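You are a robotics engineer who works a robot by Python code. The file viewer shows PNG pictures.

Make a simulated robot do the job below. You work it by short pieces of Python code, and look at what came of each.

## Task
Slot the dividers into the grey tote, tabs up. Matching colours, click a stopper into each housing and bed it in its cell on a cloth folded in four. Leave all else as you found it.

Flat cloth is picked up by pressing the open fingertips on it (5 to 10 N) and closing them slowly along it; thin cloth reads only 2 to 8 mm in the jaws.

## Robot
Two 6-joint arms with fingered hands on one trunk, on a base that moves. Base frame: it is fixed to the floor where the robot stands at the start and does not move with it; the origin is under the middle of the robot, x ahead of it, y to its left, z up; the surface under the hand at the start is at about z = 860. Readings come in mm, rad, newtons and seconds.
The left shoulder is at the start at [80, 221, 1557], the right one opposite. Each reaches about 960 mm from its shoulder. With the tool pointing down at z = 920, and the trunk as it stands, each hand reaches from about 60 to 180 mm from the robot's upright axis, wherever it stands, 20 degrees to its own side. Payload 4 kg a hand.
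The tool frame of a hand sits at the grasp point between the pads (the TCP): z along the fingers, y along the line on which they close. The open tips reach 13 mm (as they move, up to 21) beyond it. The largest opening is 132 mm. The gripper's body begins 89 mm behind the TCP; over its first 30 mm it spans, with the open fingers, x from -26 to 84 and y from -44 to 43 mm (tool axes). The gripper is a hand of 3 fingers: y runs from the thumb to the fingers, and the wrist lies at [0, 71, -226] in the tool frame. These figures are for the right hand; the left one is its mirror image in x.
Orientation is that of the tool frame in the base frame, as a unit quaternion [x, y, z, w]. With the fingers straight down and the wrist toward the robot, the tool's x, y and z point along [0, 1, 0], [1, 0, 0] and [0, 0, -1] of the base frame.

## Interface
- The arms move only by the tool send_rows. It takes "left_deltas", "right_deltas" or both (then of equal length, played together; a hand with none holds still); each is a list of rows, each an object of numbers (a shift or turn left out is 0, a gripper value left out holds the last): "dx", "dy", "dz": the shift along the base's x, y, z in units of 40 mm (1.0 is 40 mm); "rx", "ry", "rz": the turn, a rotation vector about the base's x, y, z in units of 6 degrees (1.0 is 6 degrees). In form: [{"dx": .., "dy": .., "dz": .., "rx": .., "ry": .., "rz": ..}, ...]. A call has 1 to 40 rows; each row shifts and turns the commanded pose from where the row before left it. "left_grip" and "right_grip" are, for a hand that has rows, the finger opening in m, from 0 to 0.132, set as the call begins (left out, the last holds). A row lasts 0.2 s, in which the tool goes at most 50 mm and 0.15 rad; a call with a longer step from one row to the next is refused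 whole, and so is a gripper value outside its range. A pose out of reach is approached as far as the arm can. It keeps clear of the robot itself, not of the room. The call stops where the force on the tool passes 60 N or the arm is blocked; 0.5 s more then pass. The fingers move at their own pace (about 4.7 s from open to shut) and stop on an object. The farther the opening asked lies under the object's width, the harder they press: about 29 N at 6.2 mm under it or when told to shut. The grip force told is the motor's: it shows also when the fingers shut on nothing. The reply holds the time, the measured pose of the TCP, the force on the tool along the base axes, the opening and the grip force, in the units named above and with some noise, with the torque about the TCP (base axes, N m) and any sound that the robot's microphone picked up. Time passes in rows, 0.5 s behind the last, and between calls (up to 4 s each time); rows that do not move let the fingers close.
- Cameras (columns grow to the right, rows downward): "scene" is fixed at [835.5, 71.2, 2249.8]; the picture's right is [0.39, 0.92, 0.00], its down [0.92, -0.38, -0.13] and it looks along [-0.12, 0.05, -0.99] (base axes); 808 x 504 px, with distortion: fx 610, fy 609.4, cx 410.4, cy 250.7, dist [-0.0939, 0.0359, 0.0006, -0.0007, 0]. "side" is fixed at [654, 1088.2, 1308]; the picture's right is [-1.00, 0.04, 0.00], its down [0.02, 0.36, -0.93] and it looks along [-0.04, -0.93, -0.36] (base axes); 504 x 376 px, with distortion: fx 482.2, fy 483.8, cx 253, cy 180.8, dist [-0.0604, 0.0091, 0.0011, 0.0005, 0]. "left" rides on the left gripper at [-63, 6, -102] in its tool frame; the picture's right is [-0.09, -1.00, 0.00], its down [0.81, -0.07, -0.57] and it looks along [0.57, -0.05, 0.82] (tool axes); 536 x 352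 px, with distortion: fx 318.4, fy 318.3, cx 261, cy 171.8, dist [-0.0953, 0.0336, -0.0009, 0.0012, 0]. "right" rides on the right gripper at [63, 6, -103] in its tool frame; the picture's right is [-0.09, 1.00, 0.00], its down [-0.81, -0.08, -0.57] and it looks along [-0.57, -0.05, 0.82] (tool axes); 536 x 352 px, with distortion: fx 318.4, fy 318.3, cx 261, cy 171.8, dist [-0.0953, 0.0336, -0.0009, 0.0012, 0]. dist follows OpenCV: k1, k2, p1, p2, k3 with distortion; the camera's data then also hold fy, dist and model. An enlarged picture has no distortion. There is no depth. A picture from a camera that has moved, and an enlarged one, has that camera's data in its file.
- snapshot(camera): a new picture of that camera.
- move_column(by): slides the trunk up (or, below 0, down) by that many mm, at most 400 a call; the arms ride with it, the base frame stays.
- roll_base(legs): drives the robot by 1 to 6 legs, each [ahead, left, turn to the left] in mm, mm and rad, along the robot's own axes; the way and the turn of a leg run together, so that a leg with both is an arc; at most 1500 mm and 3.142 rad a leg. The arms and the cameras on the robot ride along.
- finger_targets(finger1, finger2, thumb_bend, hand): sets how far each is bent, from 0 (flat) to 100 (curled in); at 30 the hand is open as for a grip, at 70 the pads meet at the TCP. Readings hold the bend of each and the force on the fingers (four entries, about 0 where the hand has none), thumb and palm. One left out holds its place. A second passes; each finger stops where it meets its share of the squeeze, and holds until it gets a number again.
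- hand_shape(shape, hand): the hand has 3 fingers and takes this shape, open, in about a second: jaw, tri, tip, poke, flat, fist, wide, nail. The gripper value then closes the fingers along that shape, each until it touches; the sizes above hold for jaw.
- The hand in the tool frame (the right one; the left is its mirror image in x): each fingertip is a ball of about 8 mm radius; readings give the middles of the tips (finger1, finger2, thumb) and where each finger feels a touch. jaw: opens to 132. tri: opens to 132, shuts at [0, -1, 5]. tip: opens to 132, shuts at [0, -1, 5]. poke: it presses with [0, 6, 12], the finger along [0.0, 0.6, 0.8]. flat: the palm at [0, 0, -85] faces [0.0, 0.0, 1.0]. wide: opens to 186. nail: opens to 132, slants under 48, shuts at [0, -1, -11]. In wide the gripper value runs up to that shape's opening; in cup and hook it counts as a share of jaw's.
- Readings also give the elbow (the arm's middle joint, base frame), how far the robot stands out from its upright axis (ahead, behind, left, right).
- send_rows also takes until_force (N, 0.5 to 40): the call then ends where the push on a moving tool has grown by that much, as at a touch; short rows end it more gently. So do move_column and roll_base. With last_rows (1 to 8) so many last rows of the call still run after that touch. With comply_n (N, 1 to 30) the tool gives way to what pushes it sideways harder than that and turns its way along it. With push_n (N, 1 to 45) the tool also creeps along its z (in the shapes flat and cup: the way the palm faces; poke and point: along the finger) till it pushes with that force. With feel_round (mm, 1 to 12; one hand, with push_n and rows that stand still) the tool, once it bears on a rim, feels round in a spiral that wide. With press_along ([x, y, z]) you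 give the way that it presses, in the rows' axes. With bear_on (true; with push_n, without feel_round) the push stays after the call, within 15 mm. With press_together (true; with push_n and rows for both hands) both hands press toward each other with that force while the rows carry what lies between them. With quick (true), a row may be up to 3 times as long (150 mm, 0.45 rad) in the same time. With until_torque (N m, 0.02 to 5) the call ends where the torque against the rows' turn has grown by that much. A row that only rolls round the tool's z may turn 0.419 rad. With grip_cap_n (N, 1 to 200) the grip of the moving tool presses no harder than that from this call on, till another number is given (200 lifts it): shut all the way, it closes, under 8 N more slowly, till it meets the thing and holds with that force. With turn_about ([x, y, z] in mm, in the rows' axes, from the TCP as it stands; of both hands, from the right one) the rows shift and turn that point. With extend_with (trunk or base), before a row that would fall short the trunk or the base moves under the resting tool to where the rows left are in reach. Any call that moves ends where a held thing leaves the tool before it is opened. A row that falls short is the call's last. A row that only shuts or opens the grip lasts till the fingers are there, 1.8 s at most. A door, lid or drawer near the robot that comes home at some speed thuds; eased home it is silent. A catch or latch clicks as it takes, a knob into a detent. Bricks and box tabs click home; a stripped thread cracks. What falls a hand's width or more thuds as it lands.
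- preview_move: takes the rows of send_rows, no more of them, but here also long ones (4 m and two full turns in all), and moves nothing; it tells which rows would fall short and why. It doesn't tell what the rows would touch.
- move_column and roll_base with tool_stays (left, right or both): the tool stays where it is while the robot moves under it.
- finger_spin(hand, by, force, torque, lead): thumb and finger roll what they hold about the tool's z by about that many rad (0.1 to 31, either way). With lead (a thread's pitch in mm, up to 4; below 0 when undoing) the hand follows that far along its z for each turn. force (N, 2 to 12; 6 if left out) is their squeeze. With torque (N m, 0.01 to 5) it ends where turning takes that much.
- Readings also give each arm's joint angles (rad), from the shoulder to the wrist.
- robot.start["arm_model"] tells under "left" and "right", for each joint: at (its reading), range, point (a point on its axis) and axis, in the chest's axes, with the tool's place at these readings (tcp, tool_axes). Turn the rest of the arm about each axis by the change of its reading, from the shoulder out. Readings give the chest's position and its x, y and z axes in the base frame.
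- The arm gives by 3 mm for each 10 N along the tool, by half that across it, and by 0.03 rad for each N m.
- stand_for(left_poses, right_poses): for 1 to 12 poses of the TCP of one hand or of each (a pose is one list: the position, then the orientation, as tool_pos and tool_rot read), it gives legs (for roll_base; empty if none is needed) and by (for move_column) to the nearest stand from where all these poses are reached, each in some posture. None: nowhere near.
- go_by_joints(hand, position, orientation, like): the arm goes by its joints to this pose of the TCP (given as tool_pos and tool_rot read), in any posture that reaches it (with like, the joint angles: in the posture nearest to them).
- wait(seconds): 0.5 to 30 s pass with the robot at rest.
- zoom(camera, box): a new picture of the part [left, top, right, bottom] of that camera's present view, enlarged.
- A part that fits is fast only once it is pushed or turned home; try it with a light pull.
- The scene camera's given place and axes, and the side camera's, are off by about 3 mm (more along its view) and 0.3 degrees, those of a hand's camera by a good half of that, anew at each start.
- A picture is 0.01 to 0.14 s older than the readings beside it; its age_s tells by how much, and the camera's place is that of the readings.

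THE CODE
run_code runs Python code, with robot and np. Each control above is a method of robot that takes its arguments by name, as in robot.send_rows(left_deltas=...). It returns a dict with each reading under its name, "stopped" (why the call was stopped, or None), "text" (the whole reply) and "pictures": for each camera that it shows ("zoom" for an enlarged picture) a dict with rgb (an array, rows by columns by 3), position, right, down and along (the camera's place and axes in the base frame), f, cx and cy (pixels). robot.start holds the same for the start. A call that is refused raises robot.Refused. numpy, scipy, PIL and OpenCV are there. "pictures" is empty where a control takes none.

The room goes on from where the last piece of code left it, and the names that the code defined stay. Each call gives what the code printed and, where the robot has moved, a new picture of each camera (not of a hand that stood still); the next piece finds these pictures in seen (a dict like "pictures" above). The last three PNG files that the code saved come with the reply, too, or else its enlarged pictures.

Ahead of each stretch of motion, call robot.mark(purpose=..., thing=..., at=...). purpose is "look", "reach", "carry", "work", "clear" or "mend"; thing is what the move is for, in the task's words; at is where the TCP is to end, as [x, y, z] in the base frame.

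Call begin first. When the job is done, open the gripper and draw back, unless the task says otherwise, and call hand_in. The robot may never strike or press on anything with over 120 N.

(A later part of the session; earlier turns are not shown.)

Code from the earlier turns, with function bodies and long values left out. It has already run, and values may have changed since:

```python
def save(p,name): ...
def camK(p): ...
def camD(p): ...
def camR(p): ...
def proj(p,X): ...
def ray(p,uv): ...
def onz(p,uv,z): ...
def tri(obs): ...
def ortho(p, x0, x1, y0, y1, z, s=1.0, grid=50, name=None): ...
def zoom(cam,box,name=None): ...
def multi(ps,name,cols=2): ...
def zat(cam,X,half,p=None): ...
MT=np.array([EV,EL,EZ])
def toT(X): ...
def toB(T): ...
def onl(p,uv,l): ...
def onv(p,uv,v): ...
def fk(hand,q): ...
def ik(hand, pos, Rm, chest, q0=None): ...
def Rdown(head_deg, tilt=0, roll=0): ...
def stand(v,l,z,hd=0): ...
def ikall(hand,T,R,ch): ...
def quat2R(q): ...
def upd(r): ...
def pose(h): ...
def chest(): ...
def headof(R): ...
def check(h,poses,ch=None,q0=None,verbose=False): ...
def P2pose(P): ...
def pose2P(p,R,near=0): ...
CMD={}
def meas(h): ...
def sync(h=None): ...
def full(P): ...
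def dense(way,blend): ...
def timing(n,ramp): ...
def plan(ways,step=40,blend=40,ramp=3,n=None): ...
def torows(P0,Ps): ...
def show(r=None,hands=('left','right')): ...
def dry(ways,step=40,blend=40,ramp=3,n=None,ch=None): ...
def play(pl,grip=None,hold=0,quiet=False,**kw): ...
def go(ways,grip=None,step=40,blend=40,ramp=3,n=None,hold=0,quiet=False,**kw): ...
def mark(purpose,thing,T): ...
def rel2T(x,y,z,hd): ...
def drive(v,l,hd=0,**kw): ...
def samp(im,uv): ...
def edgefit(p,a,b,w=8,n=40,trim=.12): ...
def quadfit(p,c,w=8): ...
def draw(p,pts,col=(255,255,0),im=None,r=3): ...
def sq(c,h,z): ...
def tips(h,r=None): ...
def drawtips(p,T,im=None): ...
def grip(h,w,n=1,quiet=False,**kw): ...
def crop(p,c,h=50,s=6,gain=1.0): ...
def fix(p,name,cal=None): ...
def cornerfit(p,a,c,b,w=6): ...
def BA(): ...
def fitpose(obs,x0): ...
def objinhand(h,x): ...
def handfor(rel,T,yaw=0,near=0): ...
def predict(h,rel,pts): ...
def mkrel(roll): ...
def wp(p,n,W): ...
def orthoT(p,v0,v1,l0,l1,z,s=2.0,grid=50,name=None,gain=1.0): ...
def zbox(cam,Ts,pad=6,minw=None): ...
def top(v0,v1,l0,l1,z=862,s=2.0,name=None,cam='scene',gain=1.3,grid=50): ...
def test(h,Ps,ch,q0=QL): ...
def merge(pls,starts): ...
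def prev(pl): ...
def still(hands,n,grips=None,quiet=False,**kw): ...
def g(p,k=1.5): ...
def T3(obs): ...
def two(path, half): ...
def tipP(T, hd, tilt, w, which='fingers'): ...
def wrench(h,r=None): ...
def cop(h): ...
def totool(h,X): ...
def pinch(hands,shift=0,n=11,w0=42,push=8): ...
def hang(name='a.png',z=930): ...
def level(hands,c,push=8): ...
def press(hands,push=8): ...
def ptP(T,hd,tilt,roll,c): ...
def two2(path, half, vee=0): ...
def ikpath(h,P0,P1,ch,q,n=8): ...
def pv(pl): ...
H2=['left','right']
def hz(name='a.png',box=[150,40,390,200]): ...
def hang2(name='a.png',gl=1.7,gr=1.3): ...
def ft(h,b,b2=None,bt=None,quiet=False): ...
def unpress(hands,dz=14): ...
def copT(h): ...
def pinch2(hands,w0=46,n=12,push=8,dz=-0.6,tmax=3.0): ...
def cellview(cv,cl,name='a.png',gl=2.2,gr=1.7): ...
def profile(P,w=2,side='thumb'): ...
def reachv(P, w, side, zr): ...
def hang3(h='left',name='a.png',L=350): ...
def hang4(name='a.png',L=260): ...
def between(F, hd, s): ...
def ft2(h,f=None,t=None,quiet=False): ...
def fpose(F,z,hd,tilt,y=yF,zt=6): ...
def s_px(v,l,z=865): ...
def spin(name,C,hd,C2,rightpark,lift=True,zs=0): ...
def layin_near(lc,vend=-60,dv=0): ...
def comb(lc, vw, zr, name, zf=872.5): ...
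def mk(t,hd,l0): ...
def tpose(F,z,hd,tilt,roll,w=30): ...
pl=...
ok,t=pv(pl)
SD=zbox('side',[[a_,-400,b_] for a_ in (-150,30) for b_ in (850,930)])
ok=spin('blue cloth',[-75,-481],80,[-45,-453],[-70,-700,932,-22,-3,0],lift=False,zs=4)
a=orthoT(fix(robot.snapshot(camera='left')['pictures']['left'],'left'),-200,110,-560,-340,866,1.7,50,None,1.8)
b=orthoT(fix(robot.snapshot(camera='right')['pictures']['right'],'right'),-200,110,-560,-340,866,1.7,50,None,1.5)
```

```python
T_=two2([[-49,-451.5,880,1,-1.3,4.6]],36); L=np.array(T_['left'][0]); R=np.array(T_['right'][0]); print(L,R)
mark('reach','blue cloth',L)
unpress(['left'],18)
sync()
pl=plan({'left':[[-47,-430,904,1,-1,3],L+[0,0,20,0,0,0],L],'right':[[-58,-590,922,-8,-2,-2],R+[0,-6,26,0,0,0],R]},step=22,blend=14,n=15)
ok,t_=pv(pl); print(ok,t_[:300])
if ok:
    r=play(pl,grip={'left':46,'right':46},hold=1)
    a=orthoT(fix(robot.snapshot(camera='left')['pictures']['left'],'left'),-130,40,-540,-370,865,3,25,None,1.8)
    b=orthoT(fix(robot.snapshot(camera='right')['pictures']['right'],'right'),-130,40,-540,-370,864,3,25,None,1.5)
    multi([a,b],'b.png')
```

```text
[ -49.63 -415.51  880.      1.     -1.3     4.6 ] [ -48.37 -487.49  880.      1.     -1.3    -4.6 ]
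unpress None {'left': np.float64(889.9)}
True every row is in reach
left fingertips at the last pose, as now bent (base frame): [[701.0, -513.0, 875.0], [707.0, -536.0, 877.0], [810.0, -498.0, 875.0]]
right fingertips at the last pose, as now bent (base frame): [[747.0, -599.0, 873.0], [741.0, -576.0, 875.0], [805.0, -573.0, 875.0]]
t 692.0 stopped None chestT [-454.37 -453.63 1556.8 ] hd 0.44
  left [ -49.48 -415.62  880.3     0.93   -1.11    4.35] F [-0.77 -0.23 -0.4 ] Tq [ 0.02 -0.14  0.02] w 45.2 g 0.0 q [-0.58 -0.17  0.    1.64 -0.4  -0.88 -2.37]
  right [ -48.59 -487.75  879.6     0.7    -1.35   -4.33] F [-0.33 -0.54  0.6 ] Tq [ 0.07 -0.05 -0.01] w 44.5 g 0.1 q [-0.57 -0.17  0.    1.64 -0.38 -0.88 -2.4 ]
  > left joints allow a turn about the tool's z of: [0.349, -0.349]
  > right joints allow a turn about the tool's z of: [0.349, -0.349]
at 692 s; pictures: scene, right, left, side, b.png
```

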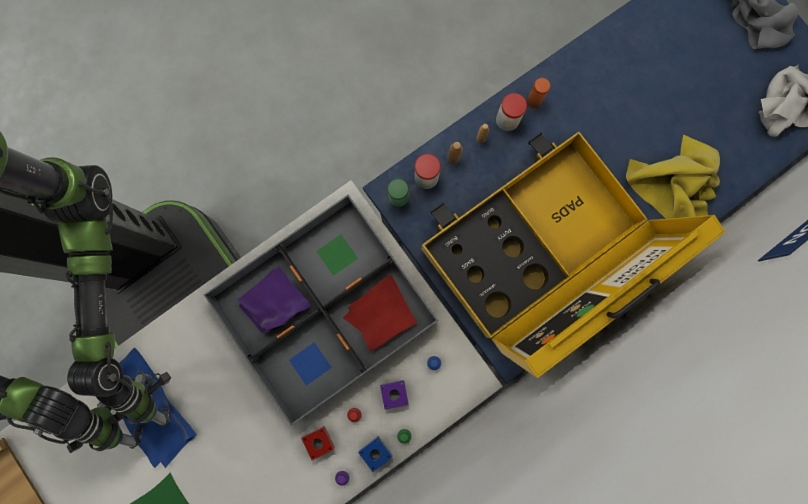

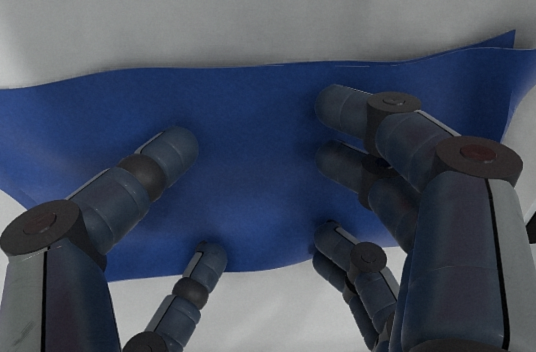

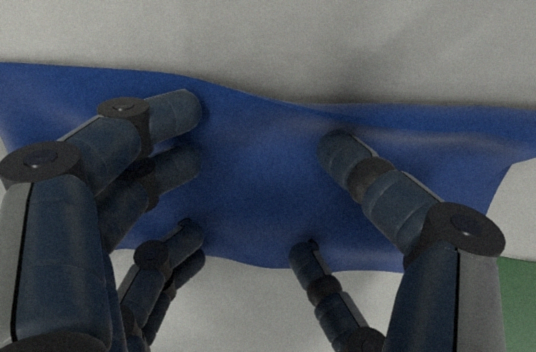

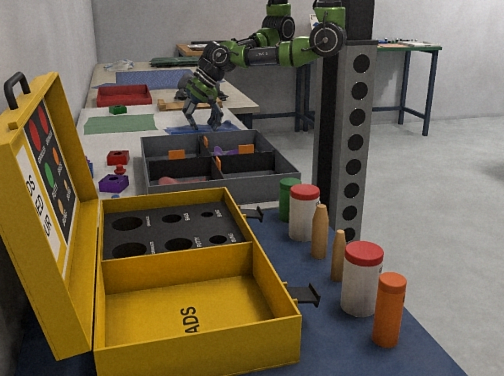

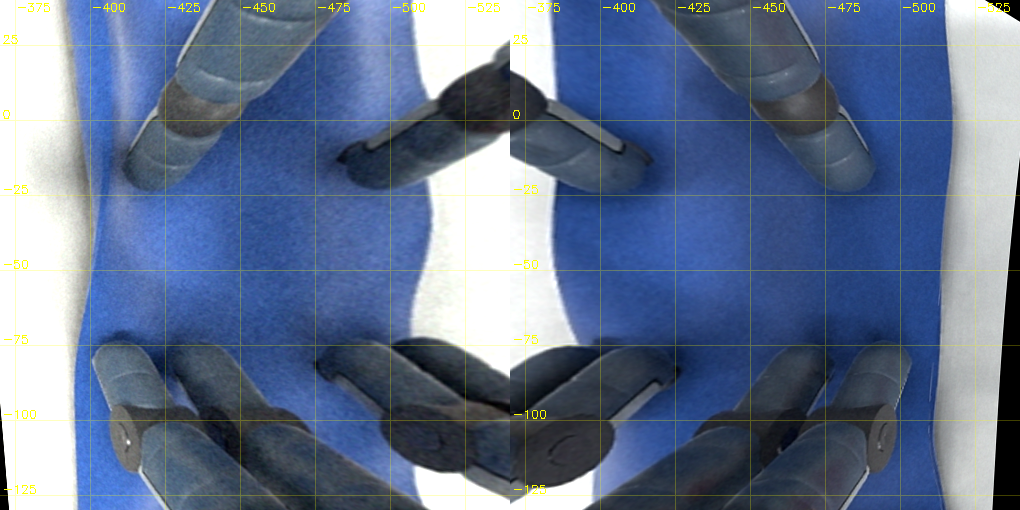

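```python
mark('work','blue cloth',[-49.6,-415.5,876])
c=press(H2)
r=pinch2(H2)
hz('a.png')
```

```text
{'left': (np.float64(18.2), np.float64(-8.9), array([ -48.91, -416.68,  875.2 ,    1.02,   -1.02,    4.86])), 'right': (np.float64(-9.7), np.float64(-6.7), array([ -48.14, -486.72,  876.  ,    0.68,   -0.94,   -4.36]))}
{'left': (np.float64(1.4), np.float64(-7.6), np.float64(-1.42)), 'right': (np.float64(-3.5), np.float64(-6.9), np.float64(-0.53))}
t 697.6 stopped None chestT [-455.8  -453.61 1556.8 ] hd 0.44
  left [ -49.16 -417.34  873.9     0.86   -3.19    4.67] F [-1.34 -1.33  4.4 ] Tq [-0.08 -0.16 -0.03] w 8.2 g 25.0 q [-0.56 -0.15  0.    1.6  -0.36 -0.89 -2.4 ]
  right [ -48.12 -486.21  875.7     0.71   -1.51   -4.35] F [-0.89  1.03  8.  ] Tq [-0.04  0.06 -0.01] w 4.3 g 25.0 q [-0.57 -0.16  0.    1.62 -0.38 -0.87 -2.39]
  > left joints allow a turn about the tool's z of: [0.349, -0.349]
  > right joints allow a turn about the tool's z of: [0.349, -0.349]
left [[-12.6, 8.4, 3.0], [11.8, 2.1, 3.8], [-1.6, -10.9, 2.1]]
right [[11.9, 1.9, 3.7], [-11.7, 4.4, 5.4], [-0.1, -12.8, 3.5]]
at 698 s; pictures: scene, right, left, side, a.png
```

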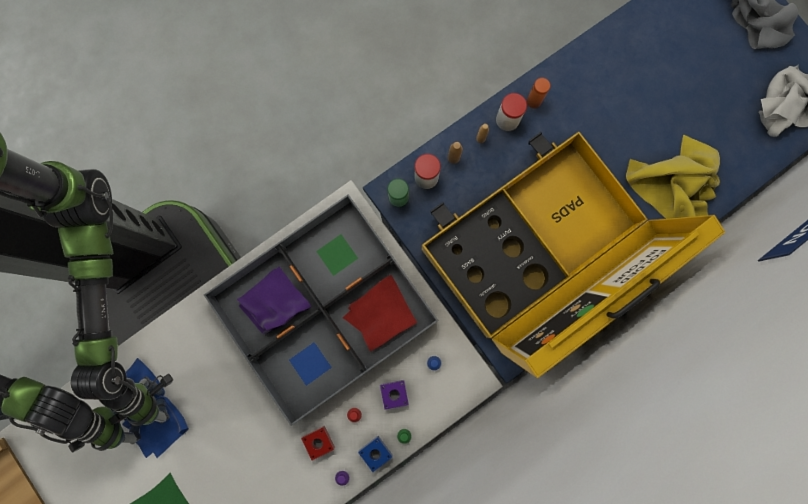

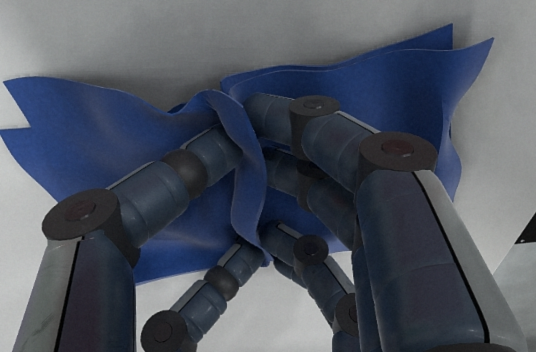

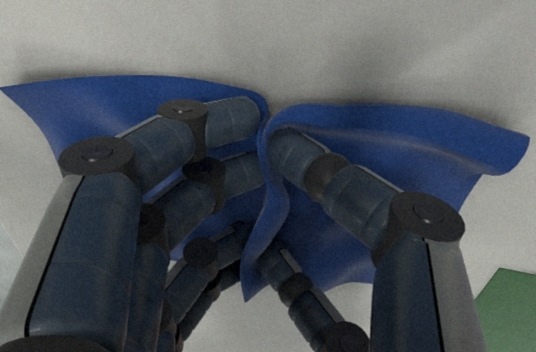

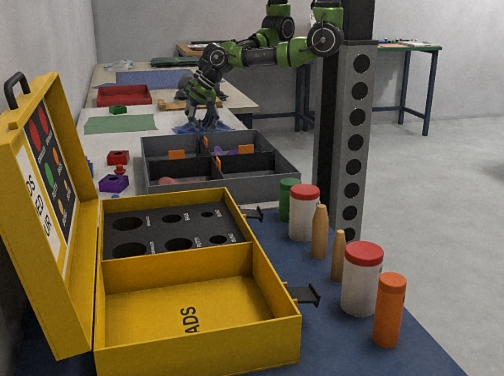

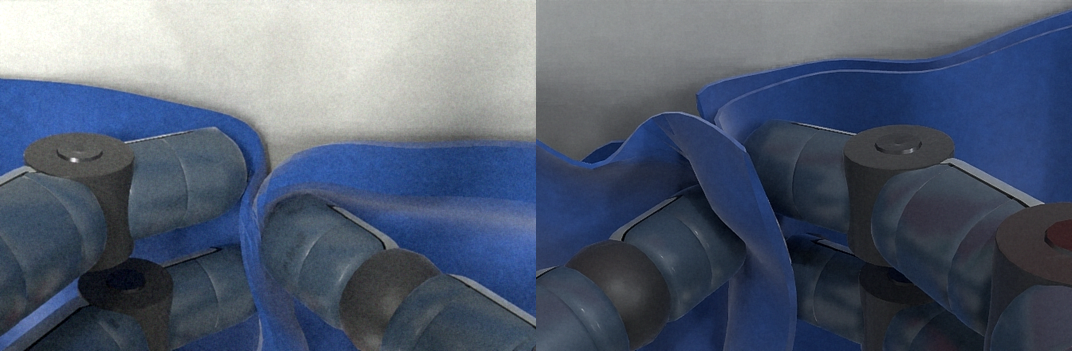

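```python
sync()
pl=plan(two2([[-49,-451.5,900,1,-2,4.6],[-45,-451.5,980,0.5,-2,4.6],[-20,-452,1060,0,-3,4.6]],36),step=20,blend=25)
ok,t=pv(pl); print(ok,t[:200])
mark('carry','blue cloth',pl['left'][-1])
if ok:
    r=play(pl,hold=1)
    hang2()
for z,t_ in [(905,-21),(897,-21),(895,-16),(893,-12),(892,-6),(890,0),(890,8)]:
    print(z,t_,[round(reachv(np.array([0,0,z,0,t_,0.]),w,'thumb',925)) for w in (4,20)],[round(reachv(np.array([0,0,z,0,t_,0.]),w,'finger',937)) for w in (4,20)])
```

```text
True every row is in reach
left fingertips at the last pose, as now bent (base frame): [[773.0, -494.0, 1054.0], [785.0, -516.0, 1054.0], [796.0, -501.0, 1054.0]]
right fingertips at the last pose, as now 
t 700.9 stopped None chestT [-453.93 -453.53 1556.8 ] hd 0.44
  left [ -21.22 -415.6  1057.3     0.36   -3.17    4.68] F [-1.09 -3.34 -0.8 ] Tq [ 0.07 -0.2   0.  ] w 8.2 g 24.8 q [-0.52 -0.07  0.    2.06 -0.25 -1.39 -2.63]
  right [ -20.18 -487.96 1056.8     0.13   -3.12   -4.69] F [ 0.11  2.65 -0.9 ] Tq [ 0.02 -0.04 -0.02] w 5.1 g 25.1 q [-0.51 -0.07  0.    2.06 -0.25 -1.39 -2.63]
  > left joints allow a turn about the tool's z of: [0.349, -0.349]
  > right joints allow a turn about the tool's z of: [0.349, -0.349]
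905 -21 [64, 69] [-30, -36]
897 -21 [65, 70] [-32, -37]
895 -16 [62, 67] [-37, -42]
893 -12 [60, 65] [-41, -47]
892 -6 [56, 61] [-48, -53]
890 0 [50, 55] [-52, -58]
890 8 [42, 47] [-58, -63]
at 701 s; pictures: scene, right, left, side, a.png
```

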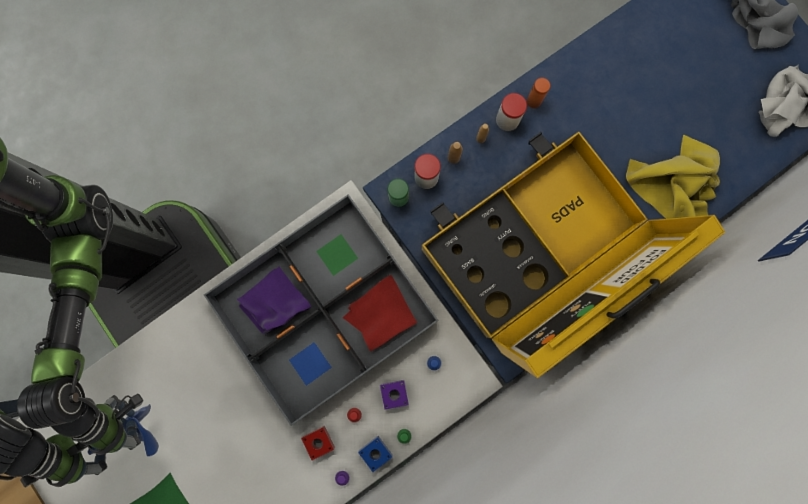

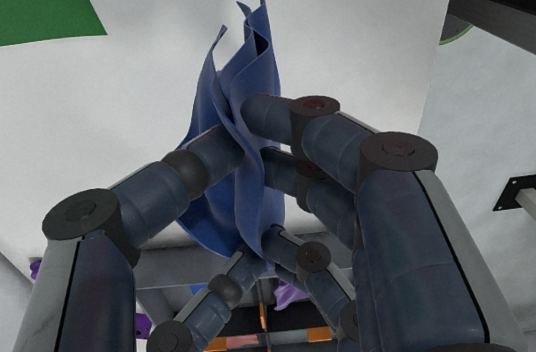

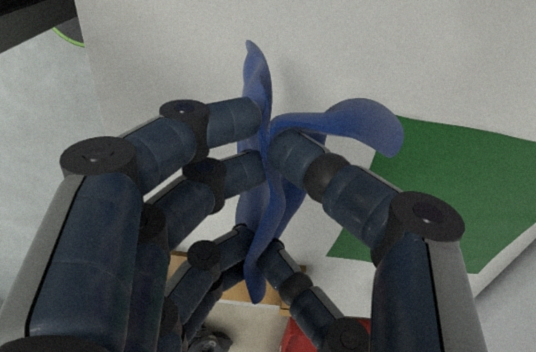

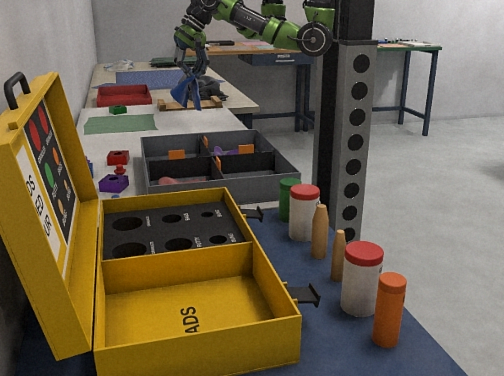

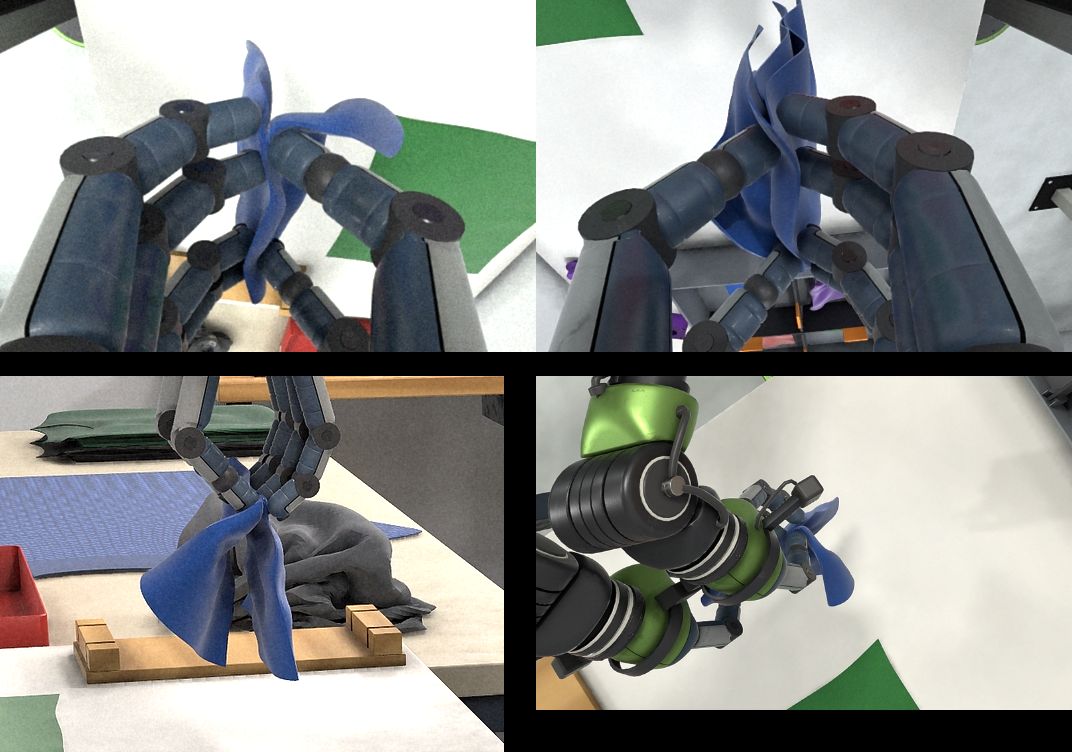

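```python
mark('carry','blue cloth',[-20,-55,1057])
r=drive(-452,-92)
cellview(89,-91.5)
top(-30,380,-260,100,864,2.0,'b.png',gain=1.4)
```

```text
t 703.8 stopped None chestT [-454.39  -82.86 1556.8 ] hd 0.75
  left [ -21.34  -41.31 1057.6     0.61   -3.25    4.59] F [-0.87 -2.36 -0.9 ] Tq [-0.16 -0.17 -0.01] w 8.2 g 25.4 q [-0.51 -0.07  0.    2.06 -0.24 -1.39 -2.63]
  right [ -20.24 -113.89 1057.      0.47   -3.5    -4.83] F [-0.1   2.18 -0.6 ] Tq [ 0.13 -0.04 -0.01] w 5.1 g 25.4 q [-0.51 -0.07  0.    2.06 -0.24 -1.4  -2.63]
at 705 s; pictures: scene, right, left, side, a.png, b.png
```

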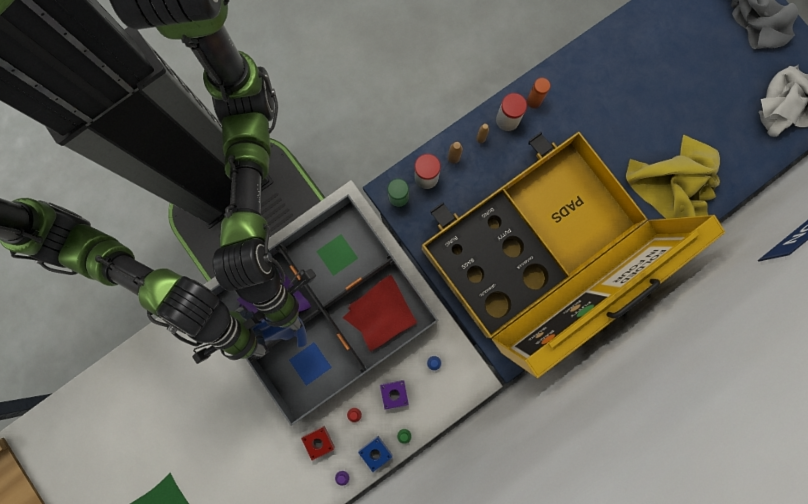

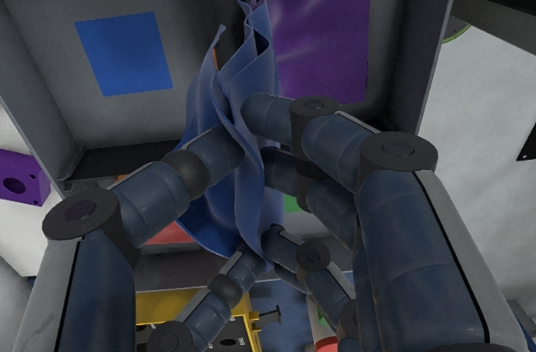

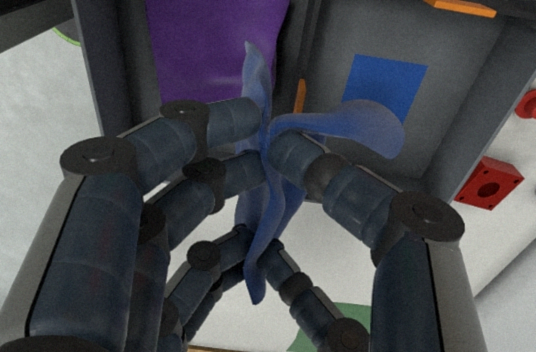

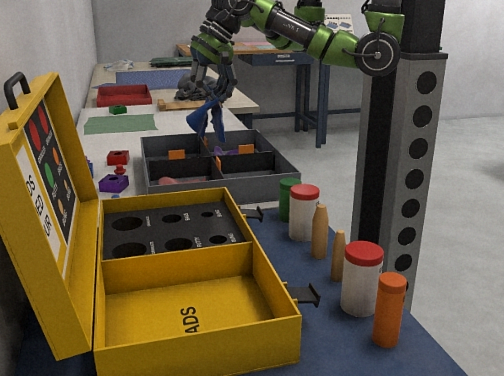

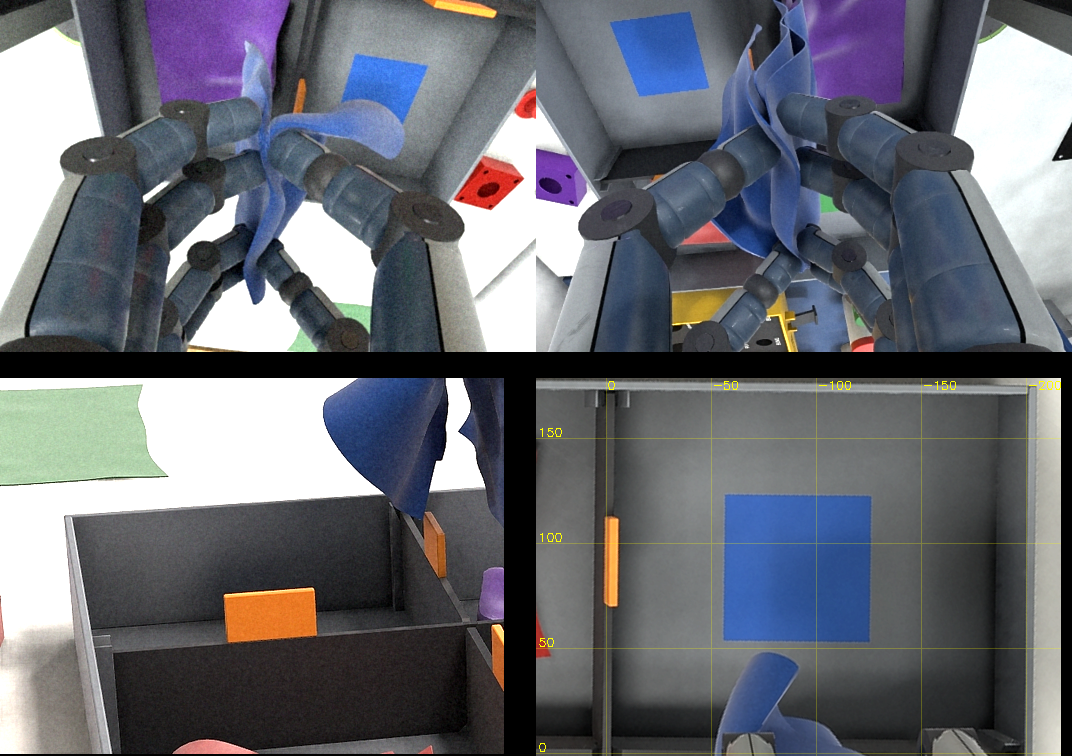

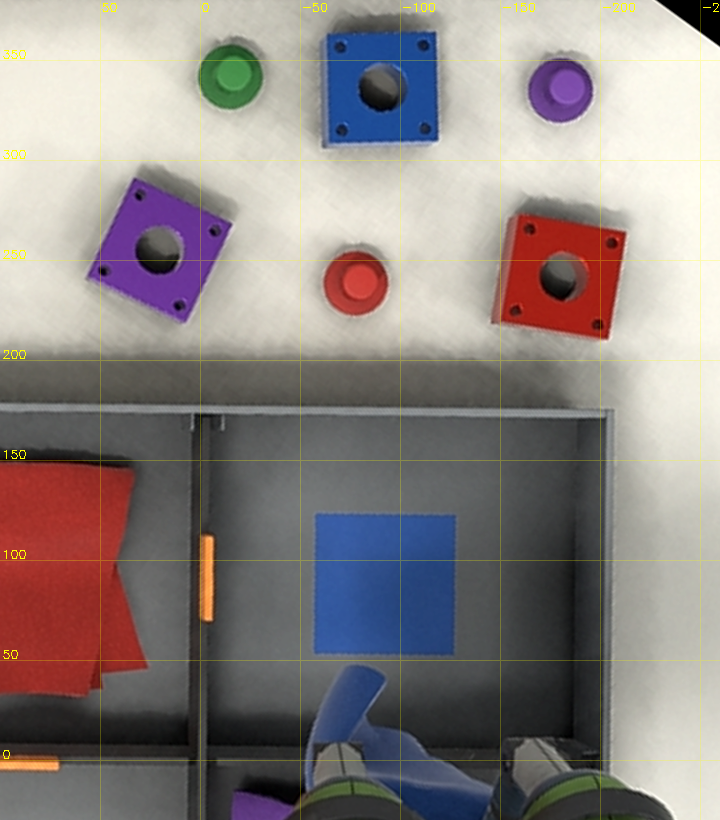

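```python
lc=-96
W=[[120,lc,1064,0,0,4.6],[218,lc,1058,0,5,4.6],[214,lc,1003,0,10,4.6],[172,lc,972,0,16,4.6],[141,lc,945,0,21,4.6],[118,lc,914,0,23,4.6],[99,lc,897,0,21,4.6],[83,lc,892,0,13,4.6]]
pl=plan(two2(W,36),step=22,blend=16)
def clear(P,w=6):
    # least gap of the hand's outline to the back rim (172..176,925), the tab (3..7.5,937)
    out=[]
    for side,(v0,v1,zr) in (('thumb',(171,176,925)),('finger',(171,176,925)),('finger',(3,7.5,937))):
        pr=profile(P,w,side); best=1e9
        for a_,b_ in zip(pr[:-1],pr[1:]):
            for t in np.linspace(0,1,12):
                q=a_*(1-t)+b_*t; best=min(best,np.hypot(max(v0-q[0],q[0]-v1,0),max(q[2]-zr,0))-q[3])
        out.append(round(best))
    return out
for P in pl['left']: print(np.round(P),clear(P))
print(clear(pl['left'][-1],22))
print(prev(pl))
```

```text
[ -16.  -42. 1058.    1.   -3.    5.] [206, 229, 113]
[  -5.  -43. 1058.    1.   -3.    5.] [199, 220, 111]
[  11.  -46. 1059.    0.   -3.    5.] [188, 207, 110]
[  32.  -48. 1060.    0.   -2.    5.] [173, 191, 111]
[  54.  -51. 1061.    0.   -2.    5.] [160, 176, 116]
[  76.  -54. 1062.    0.   -1.    5.] [148, 162, 125]
[  97.  -57. 1063.    0.   -1.    5.] [139, 150, 136]
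[ 119.  -60. 1064.    0.    0.    5.] [132, 140, 149]
[ 140.  -60. 1063.    0.    1.    5.] [126, 131, 163]
[ 162.  -60. 1061.    0.    2.    5.] [124, 125, 177]
[ 184.  -60. 1060.    0.    3.    5.] [124, 122, 192]
[ 205.  -60. 1059.    0.    4.    5.] [128, 121, 207]
[ 217.  -60. 1049.    0.    6.    5.] [123, 113, 210]
[ 216.  -60. 1027.    0.    8.    5.] [104, 92, 193]
[ 213.  -60. 1006.    0.   10.    5.] [85, 71, 177]
[199. -60. 992.   0.  12.   5.] [65, 52, 155]
[181. -60. 979.   0.  15.   5.] [47, 38, 131]
[164. -60. 965.   0.  17.   5.] [31, 28, 107]
[148. -60. 951.   0.  20.   5.] [19, 29, 84]
[133. -60. 935.   0.  22.   5.] [18, 38, 64]
[120. -60. 917.   0.  23.   5.] [25, 51, 47]
[105. -60. 902.   0.  22.   5.] [36, 67, 30]
[ 94. -60. 896.   0.  19.   5.] [43, 78, 21]
[ 89. -60. 894.   0.  16.   5.] [46, 84, 18]
[ 85. -60. 893.   0.  14.   5.] [47, 88, 15]
[ 83. -60. 892.   0.  13.   5.] [48, 90, 14]
[43, 98, 9]
left rows 26 ik err 0.0 margin 0.26 [-0.49  0.05  0.    1.37 -0.58 -0.61 -2.3 ]
right rows 26 ik err 0.0 margin 0.21 [-0.41  0.    0.    1.42 -0.51 -0.59 -2.39]
every row is in reach
True
at 705 s; pictures: scene, side
```

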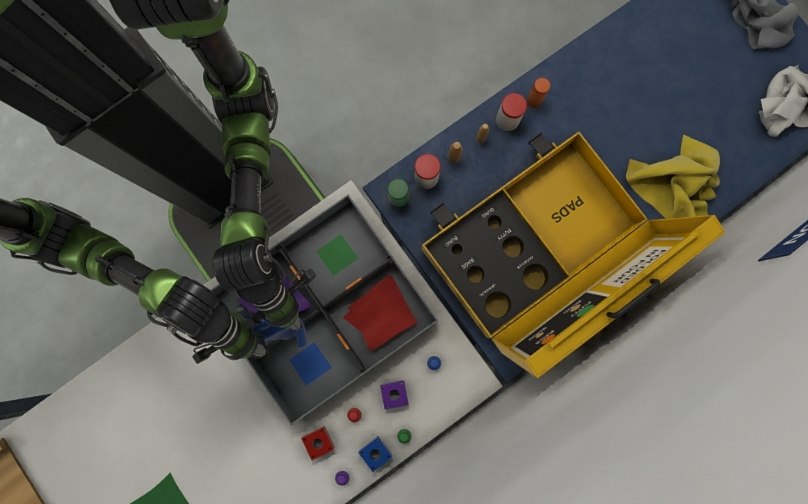

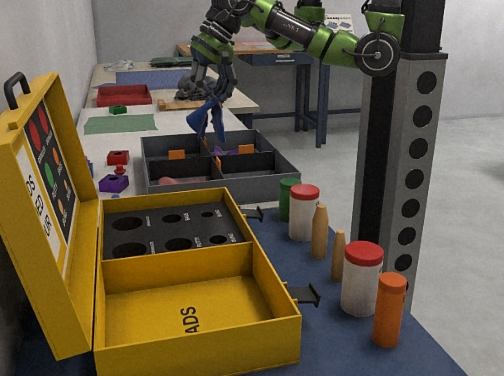

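```python
mark('carry','blue cloth',pl['left'][-1])
full=pl
r=play({h:full[h][:19] for h in H2},hold=1)
cellview(140,-91.5)
```

```text
t 709.3 stopped None chestT [-453.17  -79.45 1556.8 ] hd 0.75
  left [147.93 -57.64 950.3    0.07  19.87   4.91] F [-0.57 -0.69 -0.5 ] Tq [-0.17 -0.11 -0.07] w 8.2 g 24.9 q [-0.46  0.12  0.    1.42 -0.59 -0.59 -2.36]
  right [ 148.06 -129.07  950.4     0.08   20.04   -4.43] F [-0.47  2.37  1.  ] Tq [-0.09 -0.04 -0.1 ] w 5.1 g 25.3 q [-0.37  0.07  0.    1.47 -0.52 -0.58 -2.45]
  > left joints allow a turn about the tool's z of: [0.175, -0.349]
  > right joints allow a turn about the tool's z of: [0.349, -0.175]
at 709 s; pictures: scene, right, left, side, a.png
```

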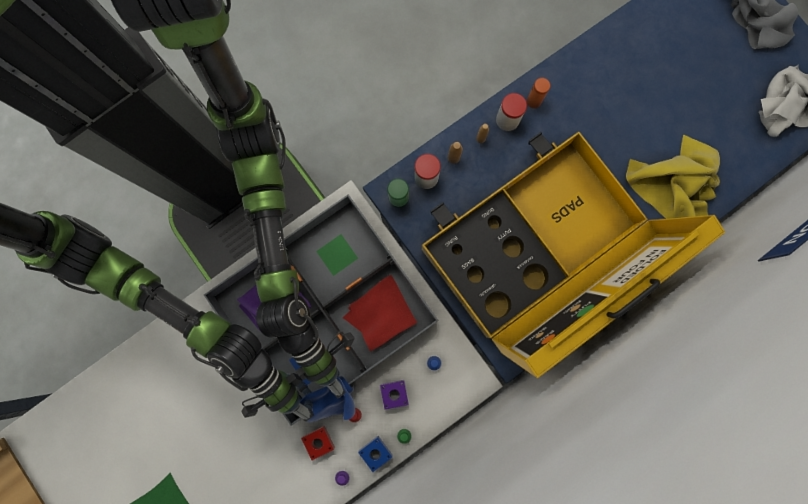

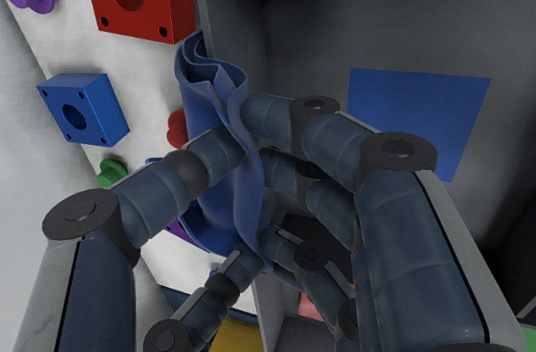

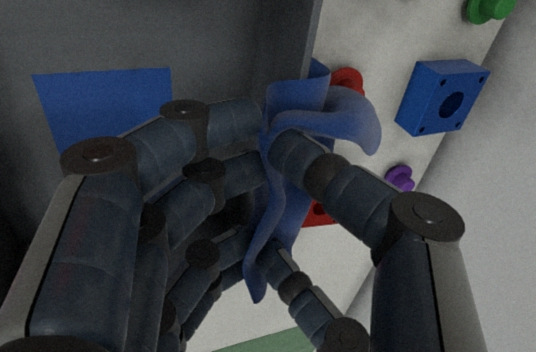

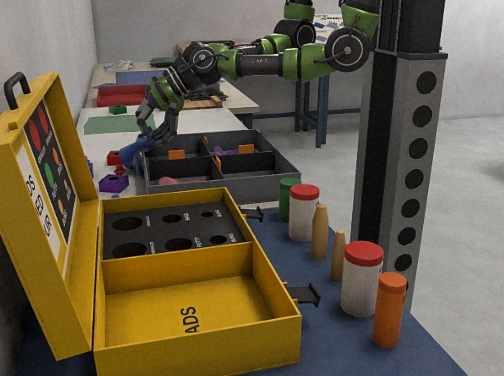

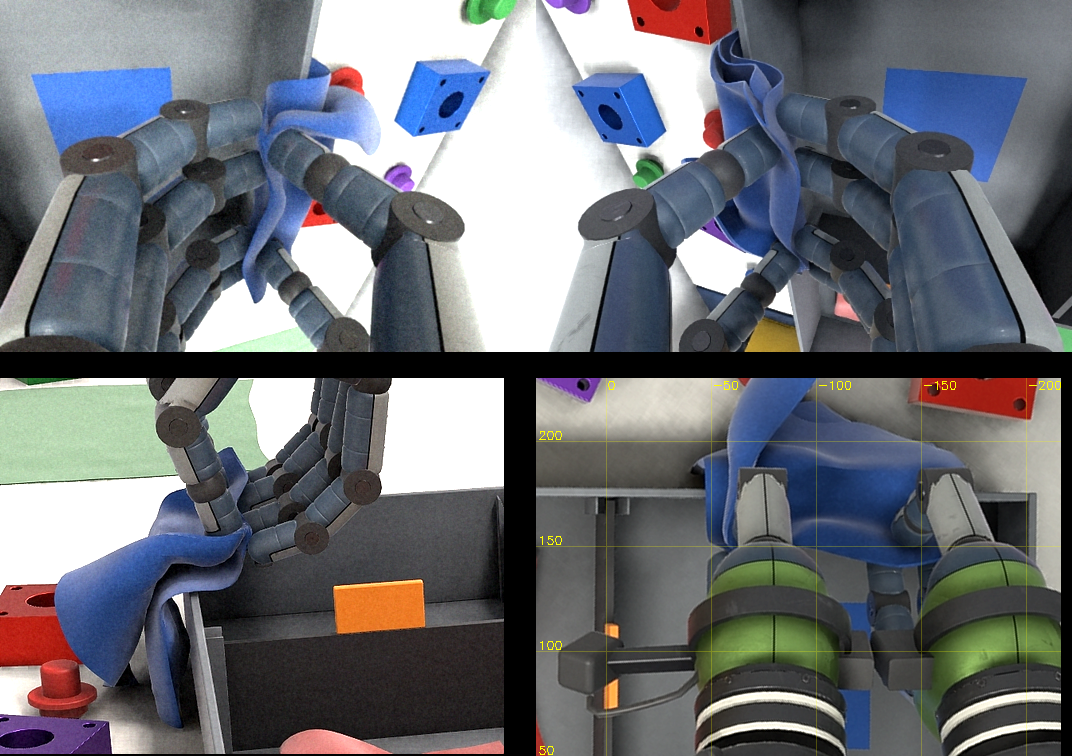

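```python
pl=plan(two2([[135,lc-2,937,0,22,4.6],[118,lc-3,914,0,23,4.6],[99,lc-3,897,0,21,4.6],[83,lc-3,892,0,13,4.6]],36),step=14,blend=12)
print([min(clear(P)) for P in pl['left']])
ok,t=pv(pl); print(ok)
r=play(pl,hold=1)
cellview(100,-91.5)
```

```text
Traceback (most recent call last):
  File "code227", line 1, in <module>
    pl=plan(two2([[135,lc-2,937,0,22,4.6],[118,lc-3,914,0,23,4.6],[99,lc-3,897,0,21,4.6],[83,lc-3,892,0,13,4.6]],36),step=14,blend=12)
  File "code11", line 34, in plan
    DL={h:dense([CMD[h]]+list(w),blend) for h,w in ways.items()}
          ~~~~~^^^^^^^^^^^^^^^^^^^^^^^^
  File "code11", line 17, in dense
    W=np.array([full(w) for w in way]); d=np.diff(W,axis=0)
                ~~~~^^^
TypeError: 'dict' object is not callable
at 709 s; pictures: none, as the robot has not moved
```

```python
def full(P): return np.r_[np.array(P,float),np.zeros(6-len(P))]
pl=plan(two2([[135,lc-2,937,0,22,4.6],[118,lc-3,914,0,23,4.6],[99,lc-3,897,0,21,4.6],[83,lc-3,892,0,13,4.6]],36),step=14,blend=12)
print([min(clear(P)) for P in pl['left']])
ok,t=pv(pl); print(ok)
if ok:
    r=play(pl,hold=1)
    cellview(100,-91.5)
```

```text
[18, 17, 18, 22, 26, 33, 25, 21, 18, 16, 15, 14]
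True
t 712.3 stopped None chestT [-453.9   -79.48 1556.8 ] hd 0.75
  left [ 83.26 -61.32 891.7   -0.16  13.18   4.97] F [-0.66 -1.08 -0.7 ] Tq [-0.05 -0.13  0.  ] w 8.2 g 24.7 q [-0.51  0.04  0.    1.38 -0.59 -0.61 -2.28]
  right [  83.66 -132.5   891.7     0.13   13.06   -4.62] F [0.32 1.78 0.9 ] Tq [-0.08  0.07 -0.04] w 5.1 g 25.0 q [-0.4  -0.01  0.    1.44 -0.5  -0.58 -2.41]
  > left joints allow a turn about the tool's z of: [0.349, -0.349]
  > right joints allow a turn about the tool's z of: [0.349, -0.175]
at 712 s; pictures: scene, right, left, side, a.png
```

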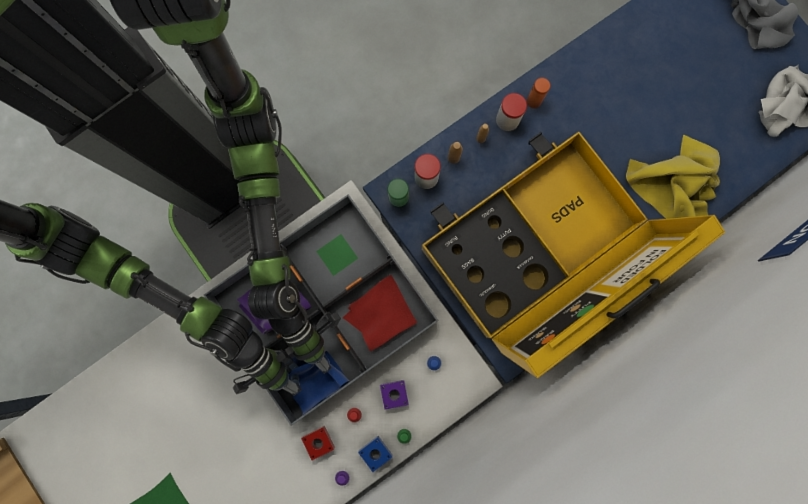

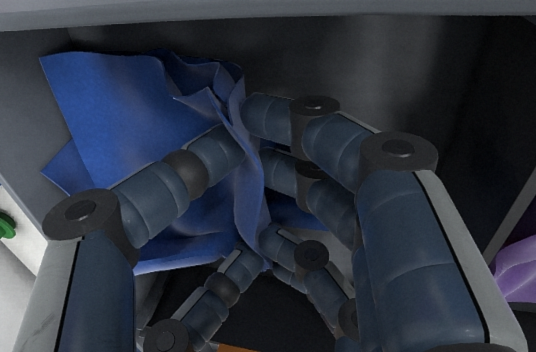

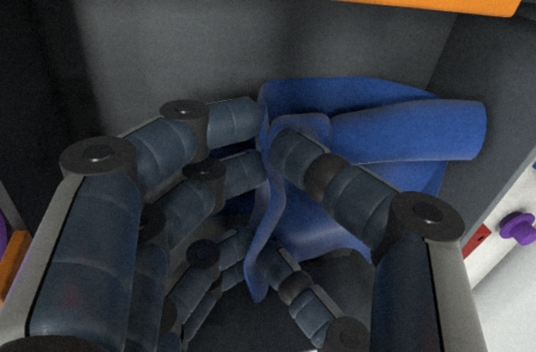

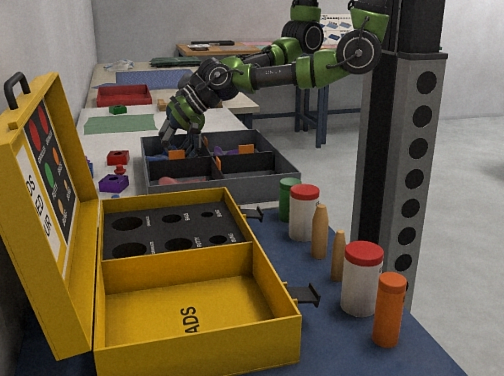

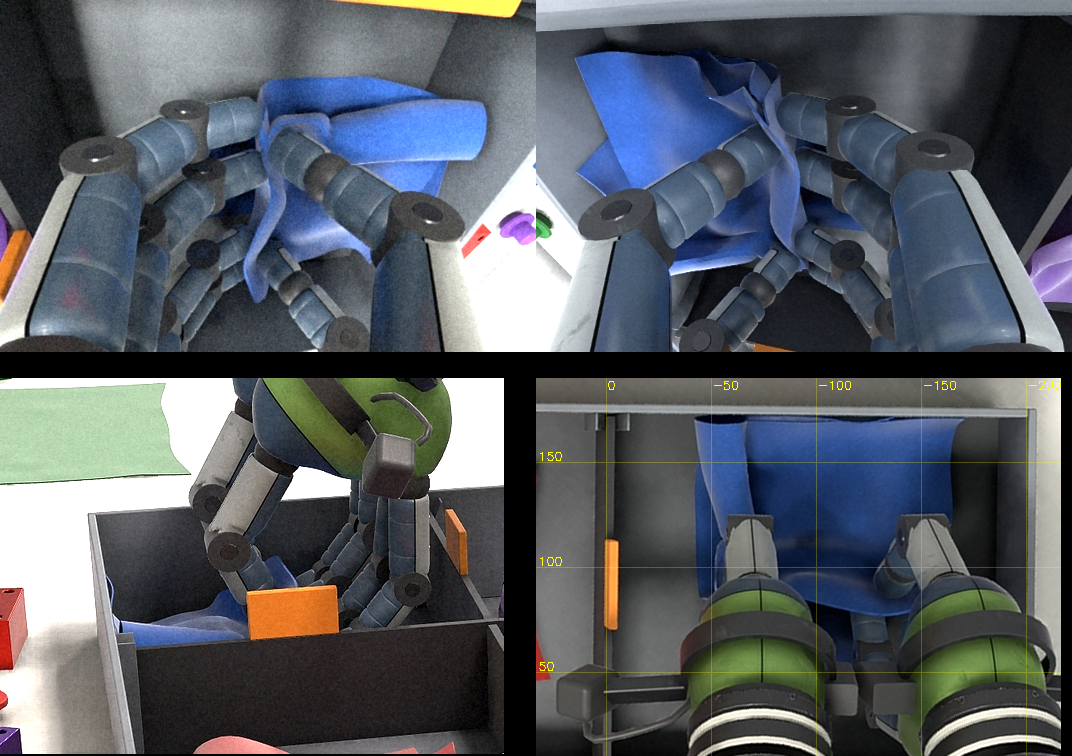

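```python
lc2=-99
pl=plan(two2([[75,lc2,890,0,6,4.6],[66,lc2,889,0,-2,4.6]],36),n=6,blend=4)
print([min(clear(P)) for P in pl['left']])
keep=dict(CMD)
for h in H2: CMD[h]=pl[h][-1].copy()
pl2=plan(two2([[65,lc2,889,0,-6,4.6],[59,lc2,889,0,-14,4.6],[51,lc2,890.5,0,-21,4.6],[46,lc2,892,0,-26,4.6],[47,lc2,917,0,-24,4.6],[62,lc2,965,0,-8,4.6]],36),step=16,blend=4,n=15)
CMD.update(keep)
print([min(clear(P,18)) for P in pl2['left']],np.abs(np.diff(pl2['left'][:,4])).max())
ok,t=pv({h:np.r_[pl[h],pl2[h]] for h in H2}); print(ok,t[:300])
```

```text
[14, 12, 10, 8, 8, 7]
[4, 4, 5, 6, 6, 6, 6, 5, 7, 11, 17, 24, 30, 34, 36] 3.6920770634177718
True every row is in reach
left fingertips at the last pose, as now bent (base frame): [[773.0, -131.0, 962.0], [784.0, -152.0, 962.0], [795.0, -137.0, 961.0]]
right fingertips at the last pose, as now bent (base frame): [[800.0, -222.0, 960.0], [793.0, -199.0, 962.0], [812.0, -207.0, 961.0]]
at 712 s; pictures: scene, side
```

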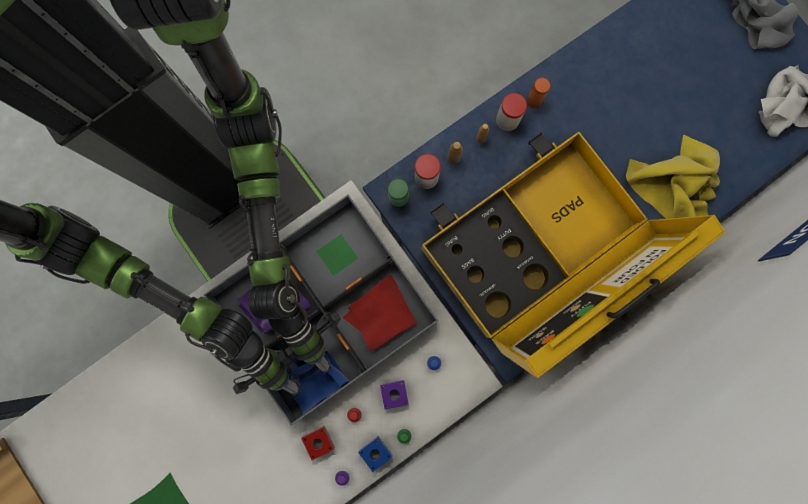

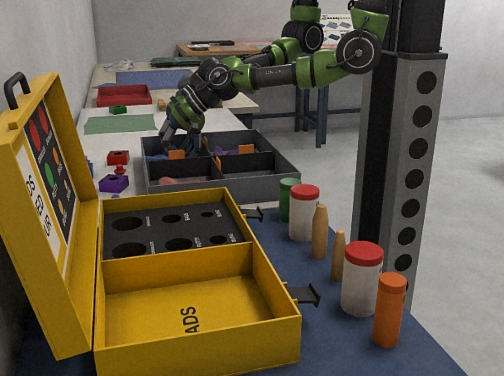

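```python
mark('carry','blue cloth',[68,-63,889])
pl=plan(two2([[76,lc2,890,0,6,4.6],[68,lc2,889,0,-2,4.6]],36),n=6,blend=4)
r=play(pl,quiet=True); print(r['stopped'],[np.array(r[h+'_contact_force'])@MT.T for h in H2])
mark('clear','blue cloth',[62,-63,965])
pl2=plan(two2([[67,lc2,889,0,-6,4.6],[60.5,lc2,889,0,-14,4.6],[52.5,lc2,890.5,0,-21,4.6],[47.5,lc2,892,0,-26,4.6],[49,lc2,917,0,-24,4.6],[68,lc2,960,0,-10,4.6]],36),step=16,blend=4,n=15)
pl2={h:np.r_[CMD[h][None],p] for h,p in pl2.items()}
r=play(pl2,grip={'left':19,'right':18},hold=1)
cellview(89,-91.5)
```

```text
None [array([ 0.13, -2.08, -0.5 ]), array([0.17, 2.02, 0.1 ])]
t 718.6 stopped None chestT [-453.17  -79.45 1556.8 ] hd 0.75
  left [ 68.2  -61.16 959.4   -0.04 -10.12   4.81] F [-0.46  0.21 -1.1 ] Tq [-0.03 -0.1   0.01] w 19.9 g 0.0 q [-0.43  0.2   0.    1.48 -0.16 -1.17 -2.66]
  right [  67.85 -132.89  959.7    -0.2   -10.19   -4.53] F [ 0.2  -0.46 -0.8 ] Tq [ 0.08  0.03 -0.03] w 18.3 g 0.0 q [-0.34  0.14  0.    1.55 -0.12 -1.18 -2.74]
  > left joints allow a turn about the tool's z of: [0.175, -0.349]
  > right joints allow a turn about the tool's z of: [0.349, -0.175]
at 719 s; pictures: scene, right, left, side, a.png
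```

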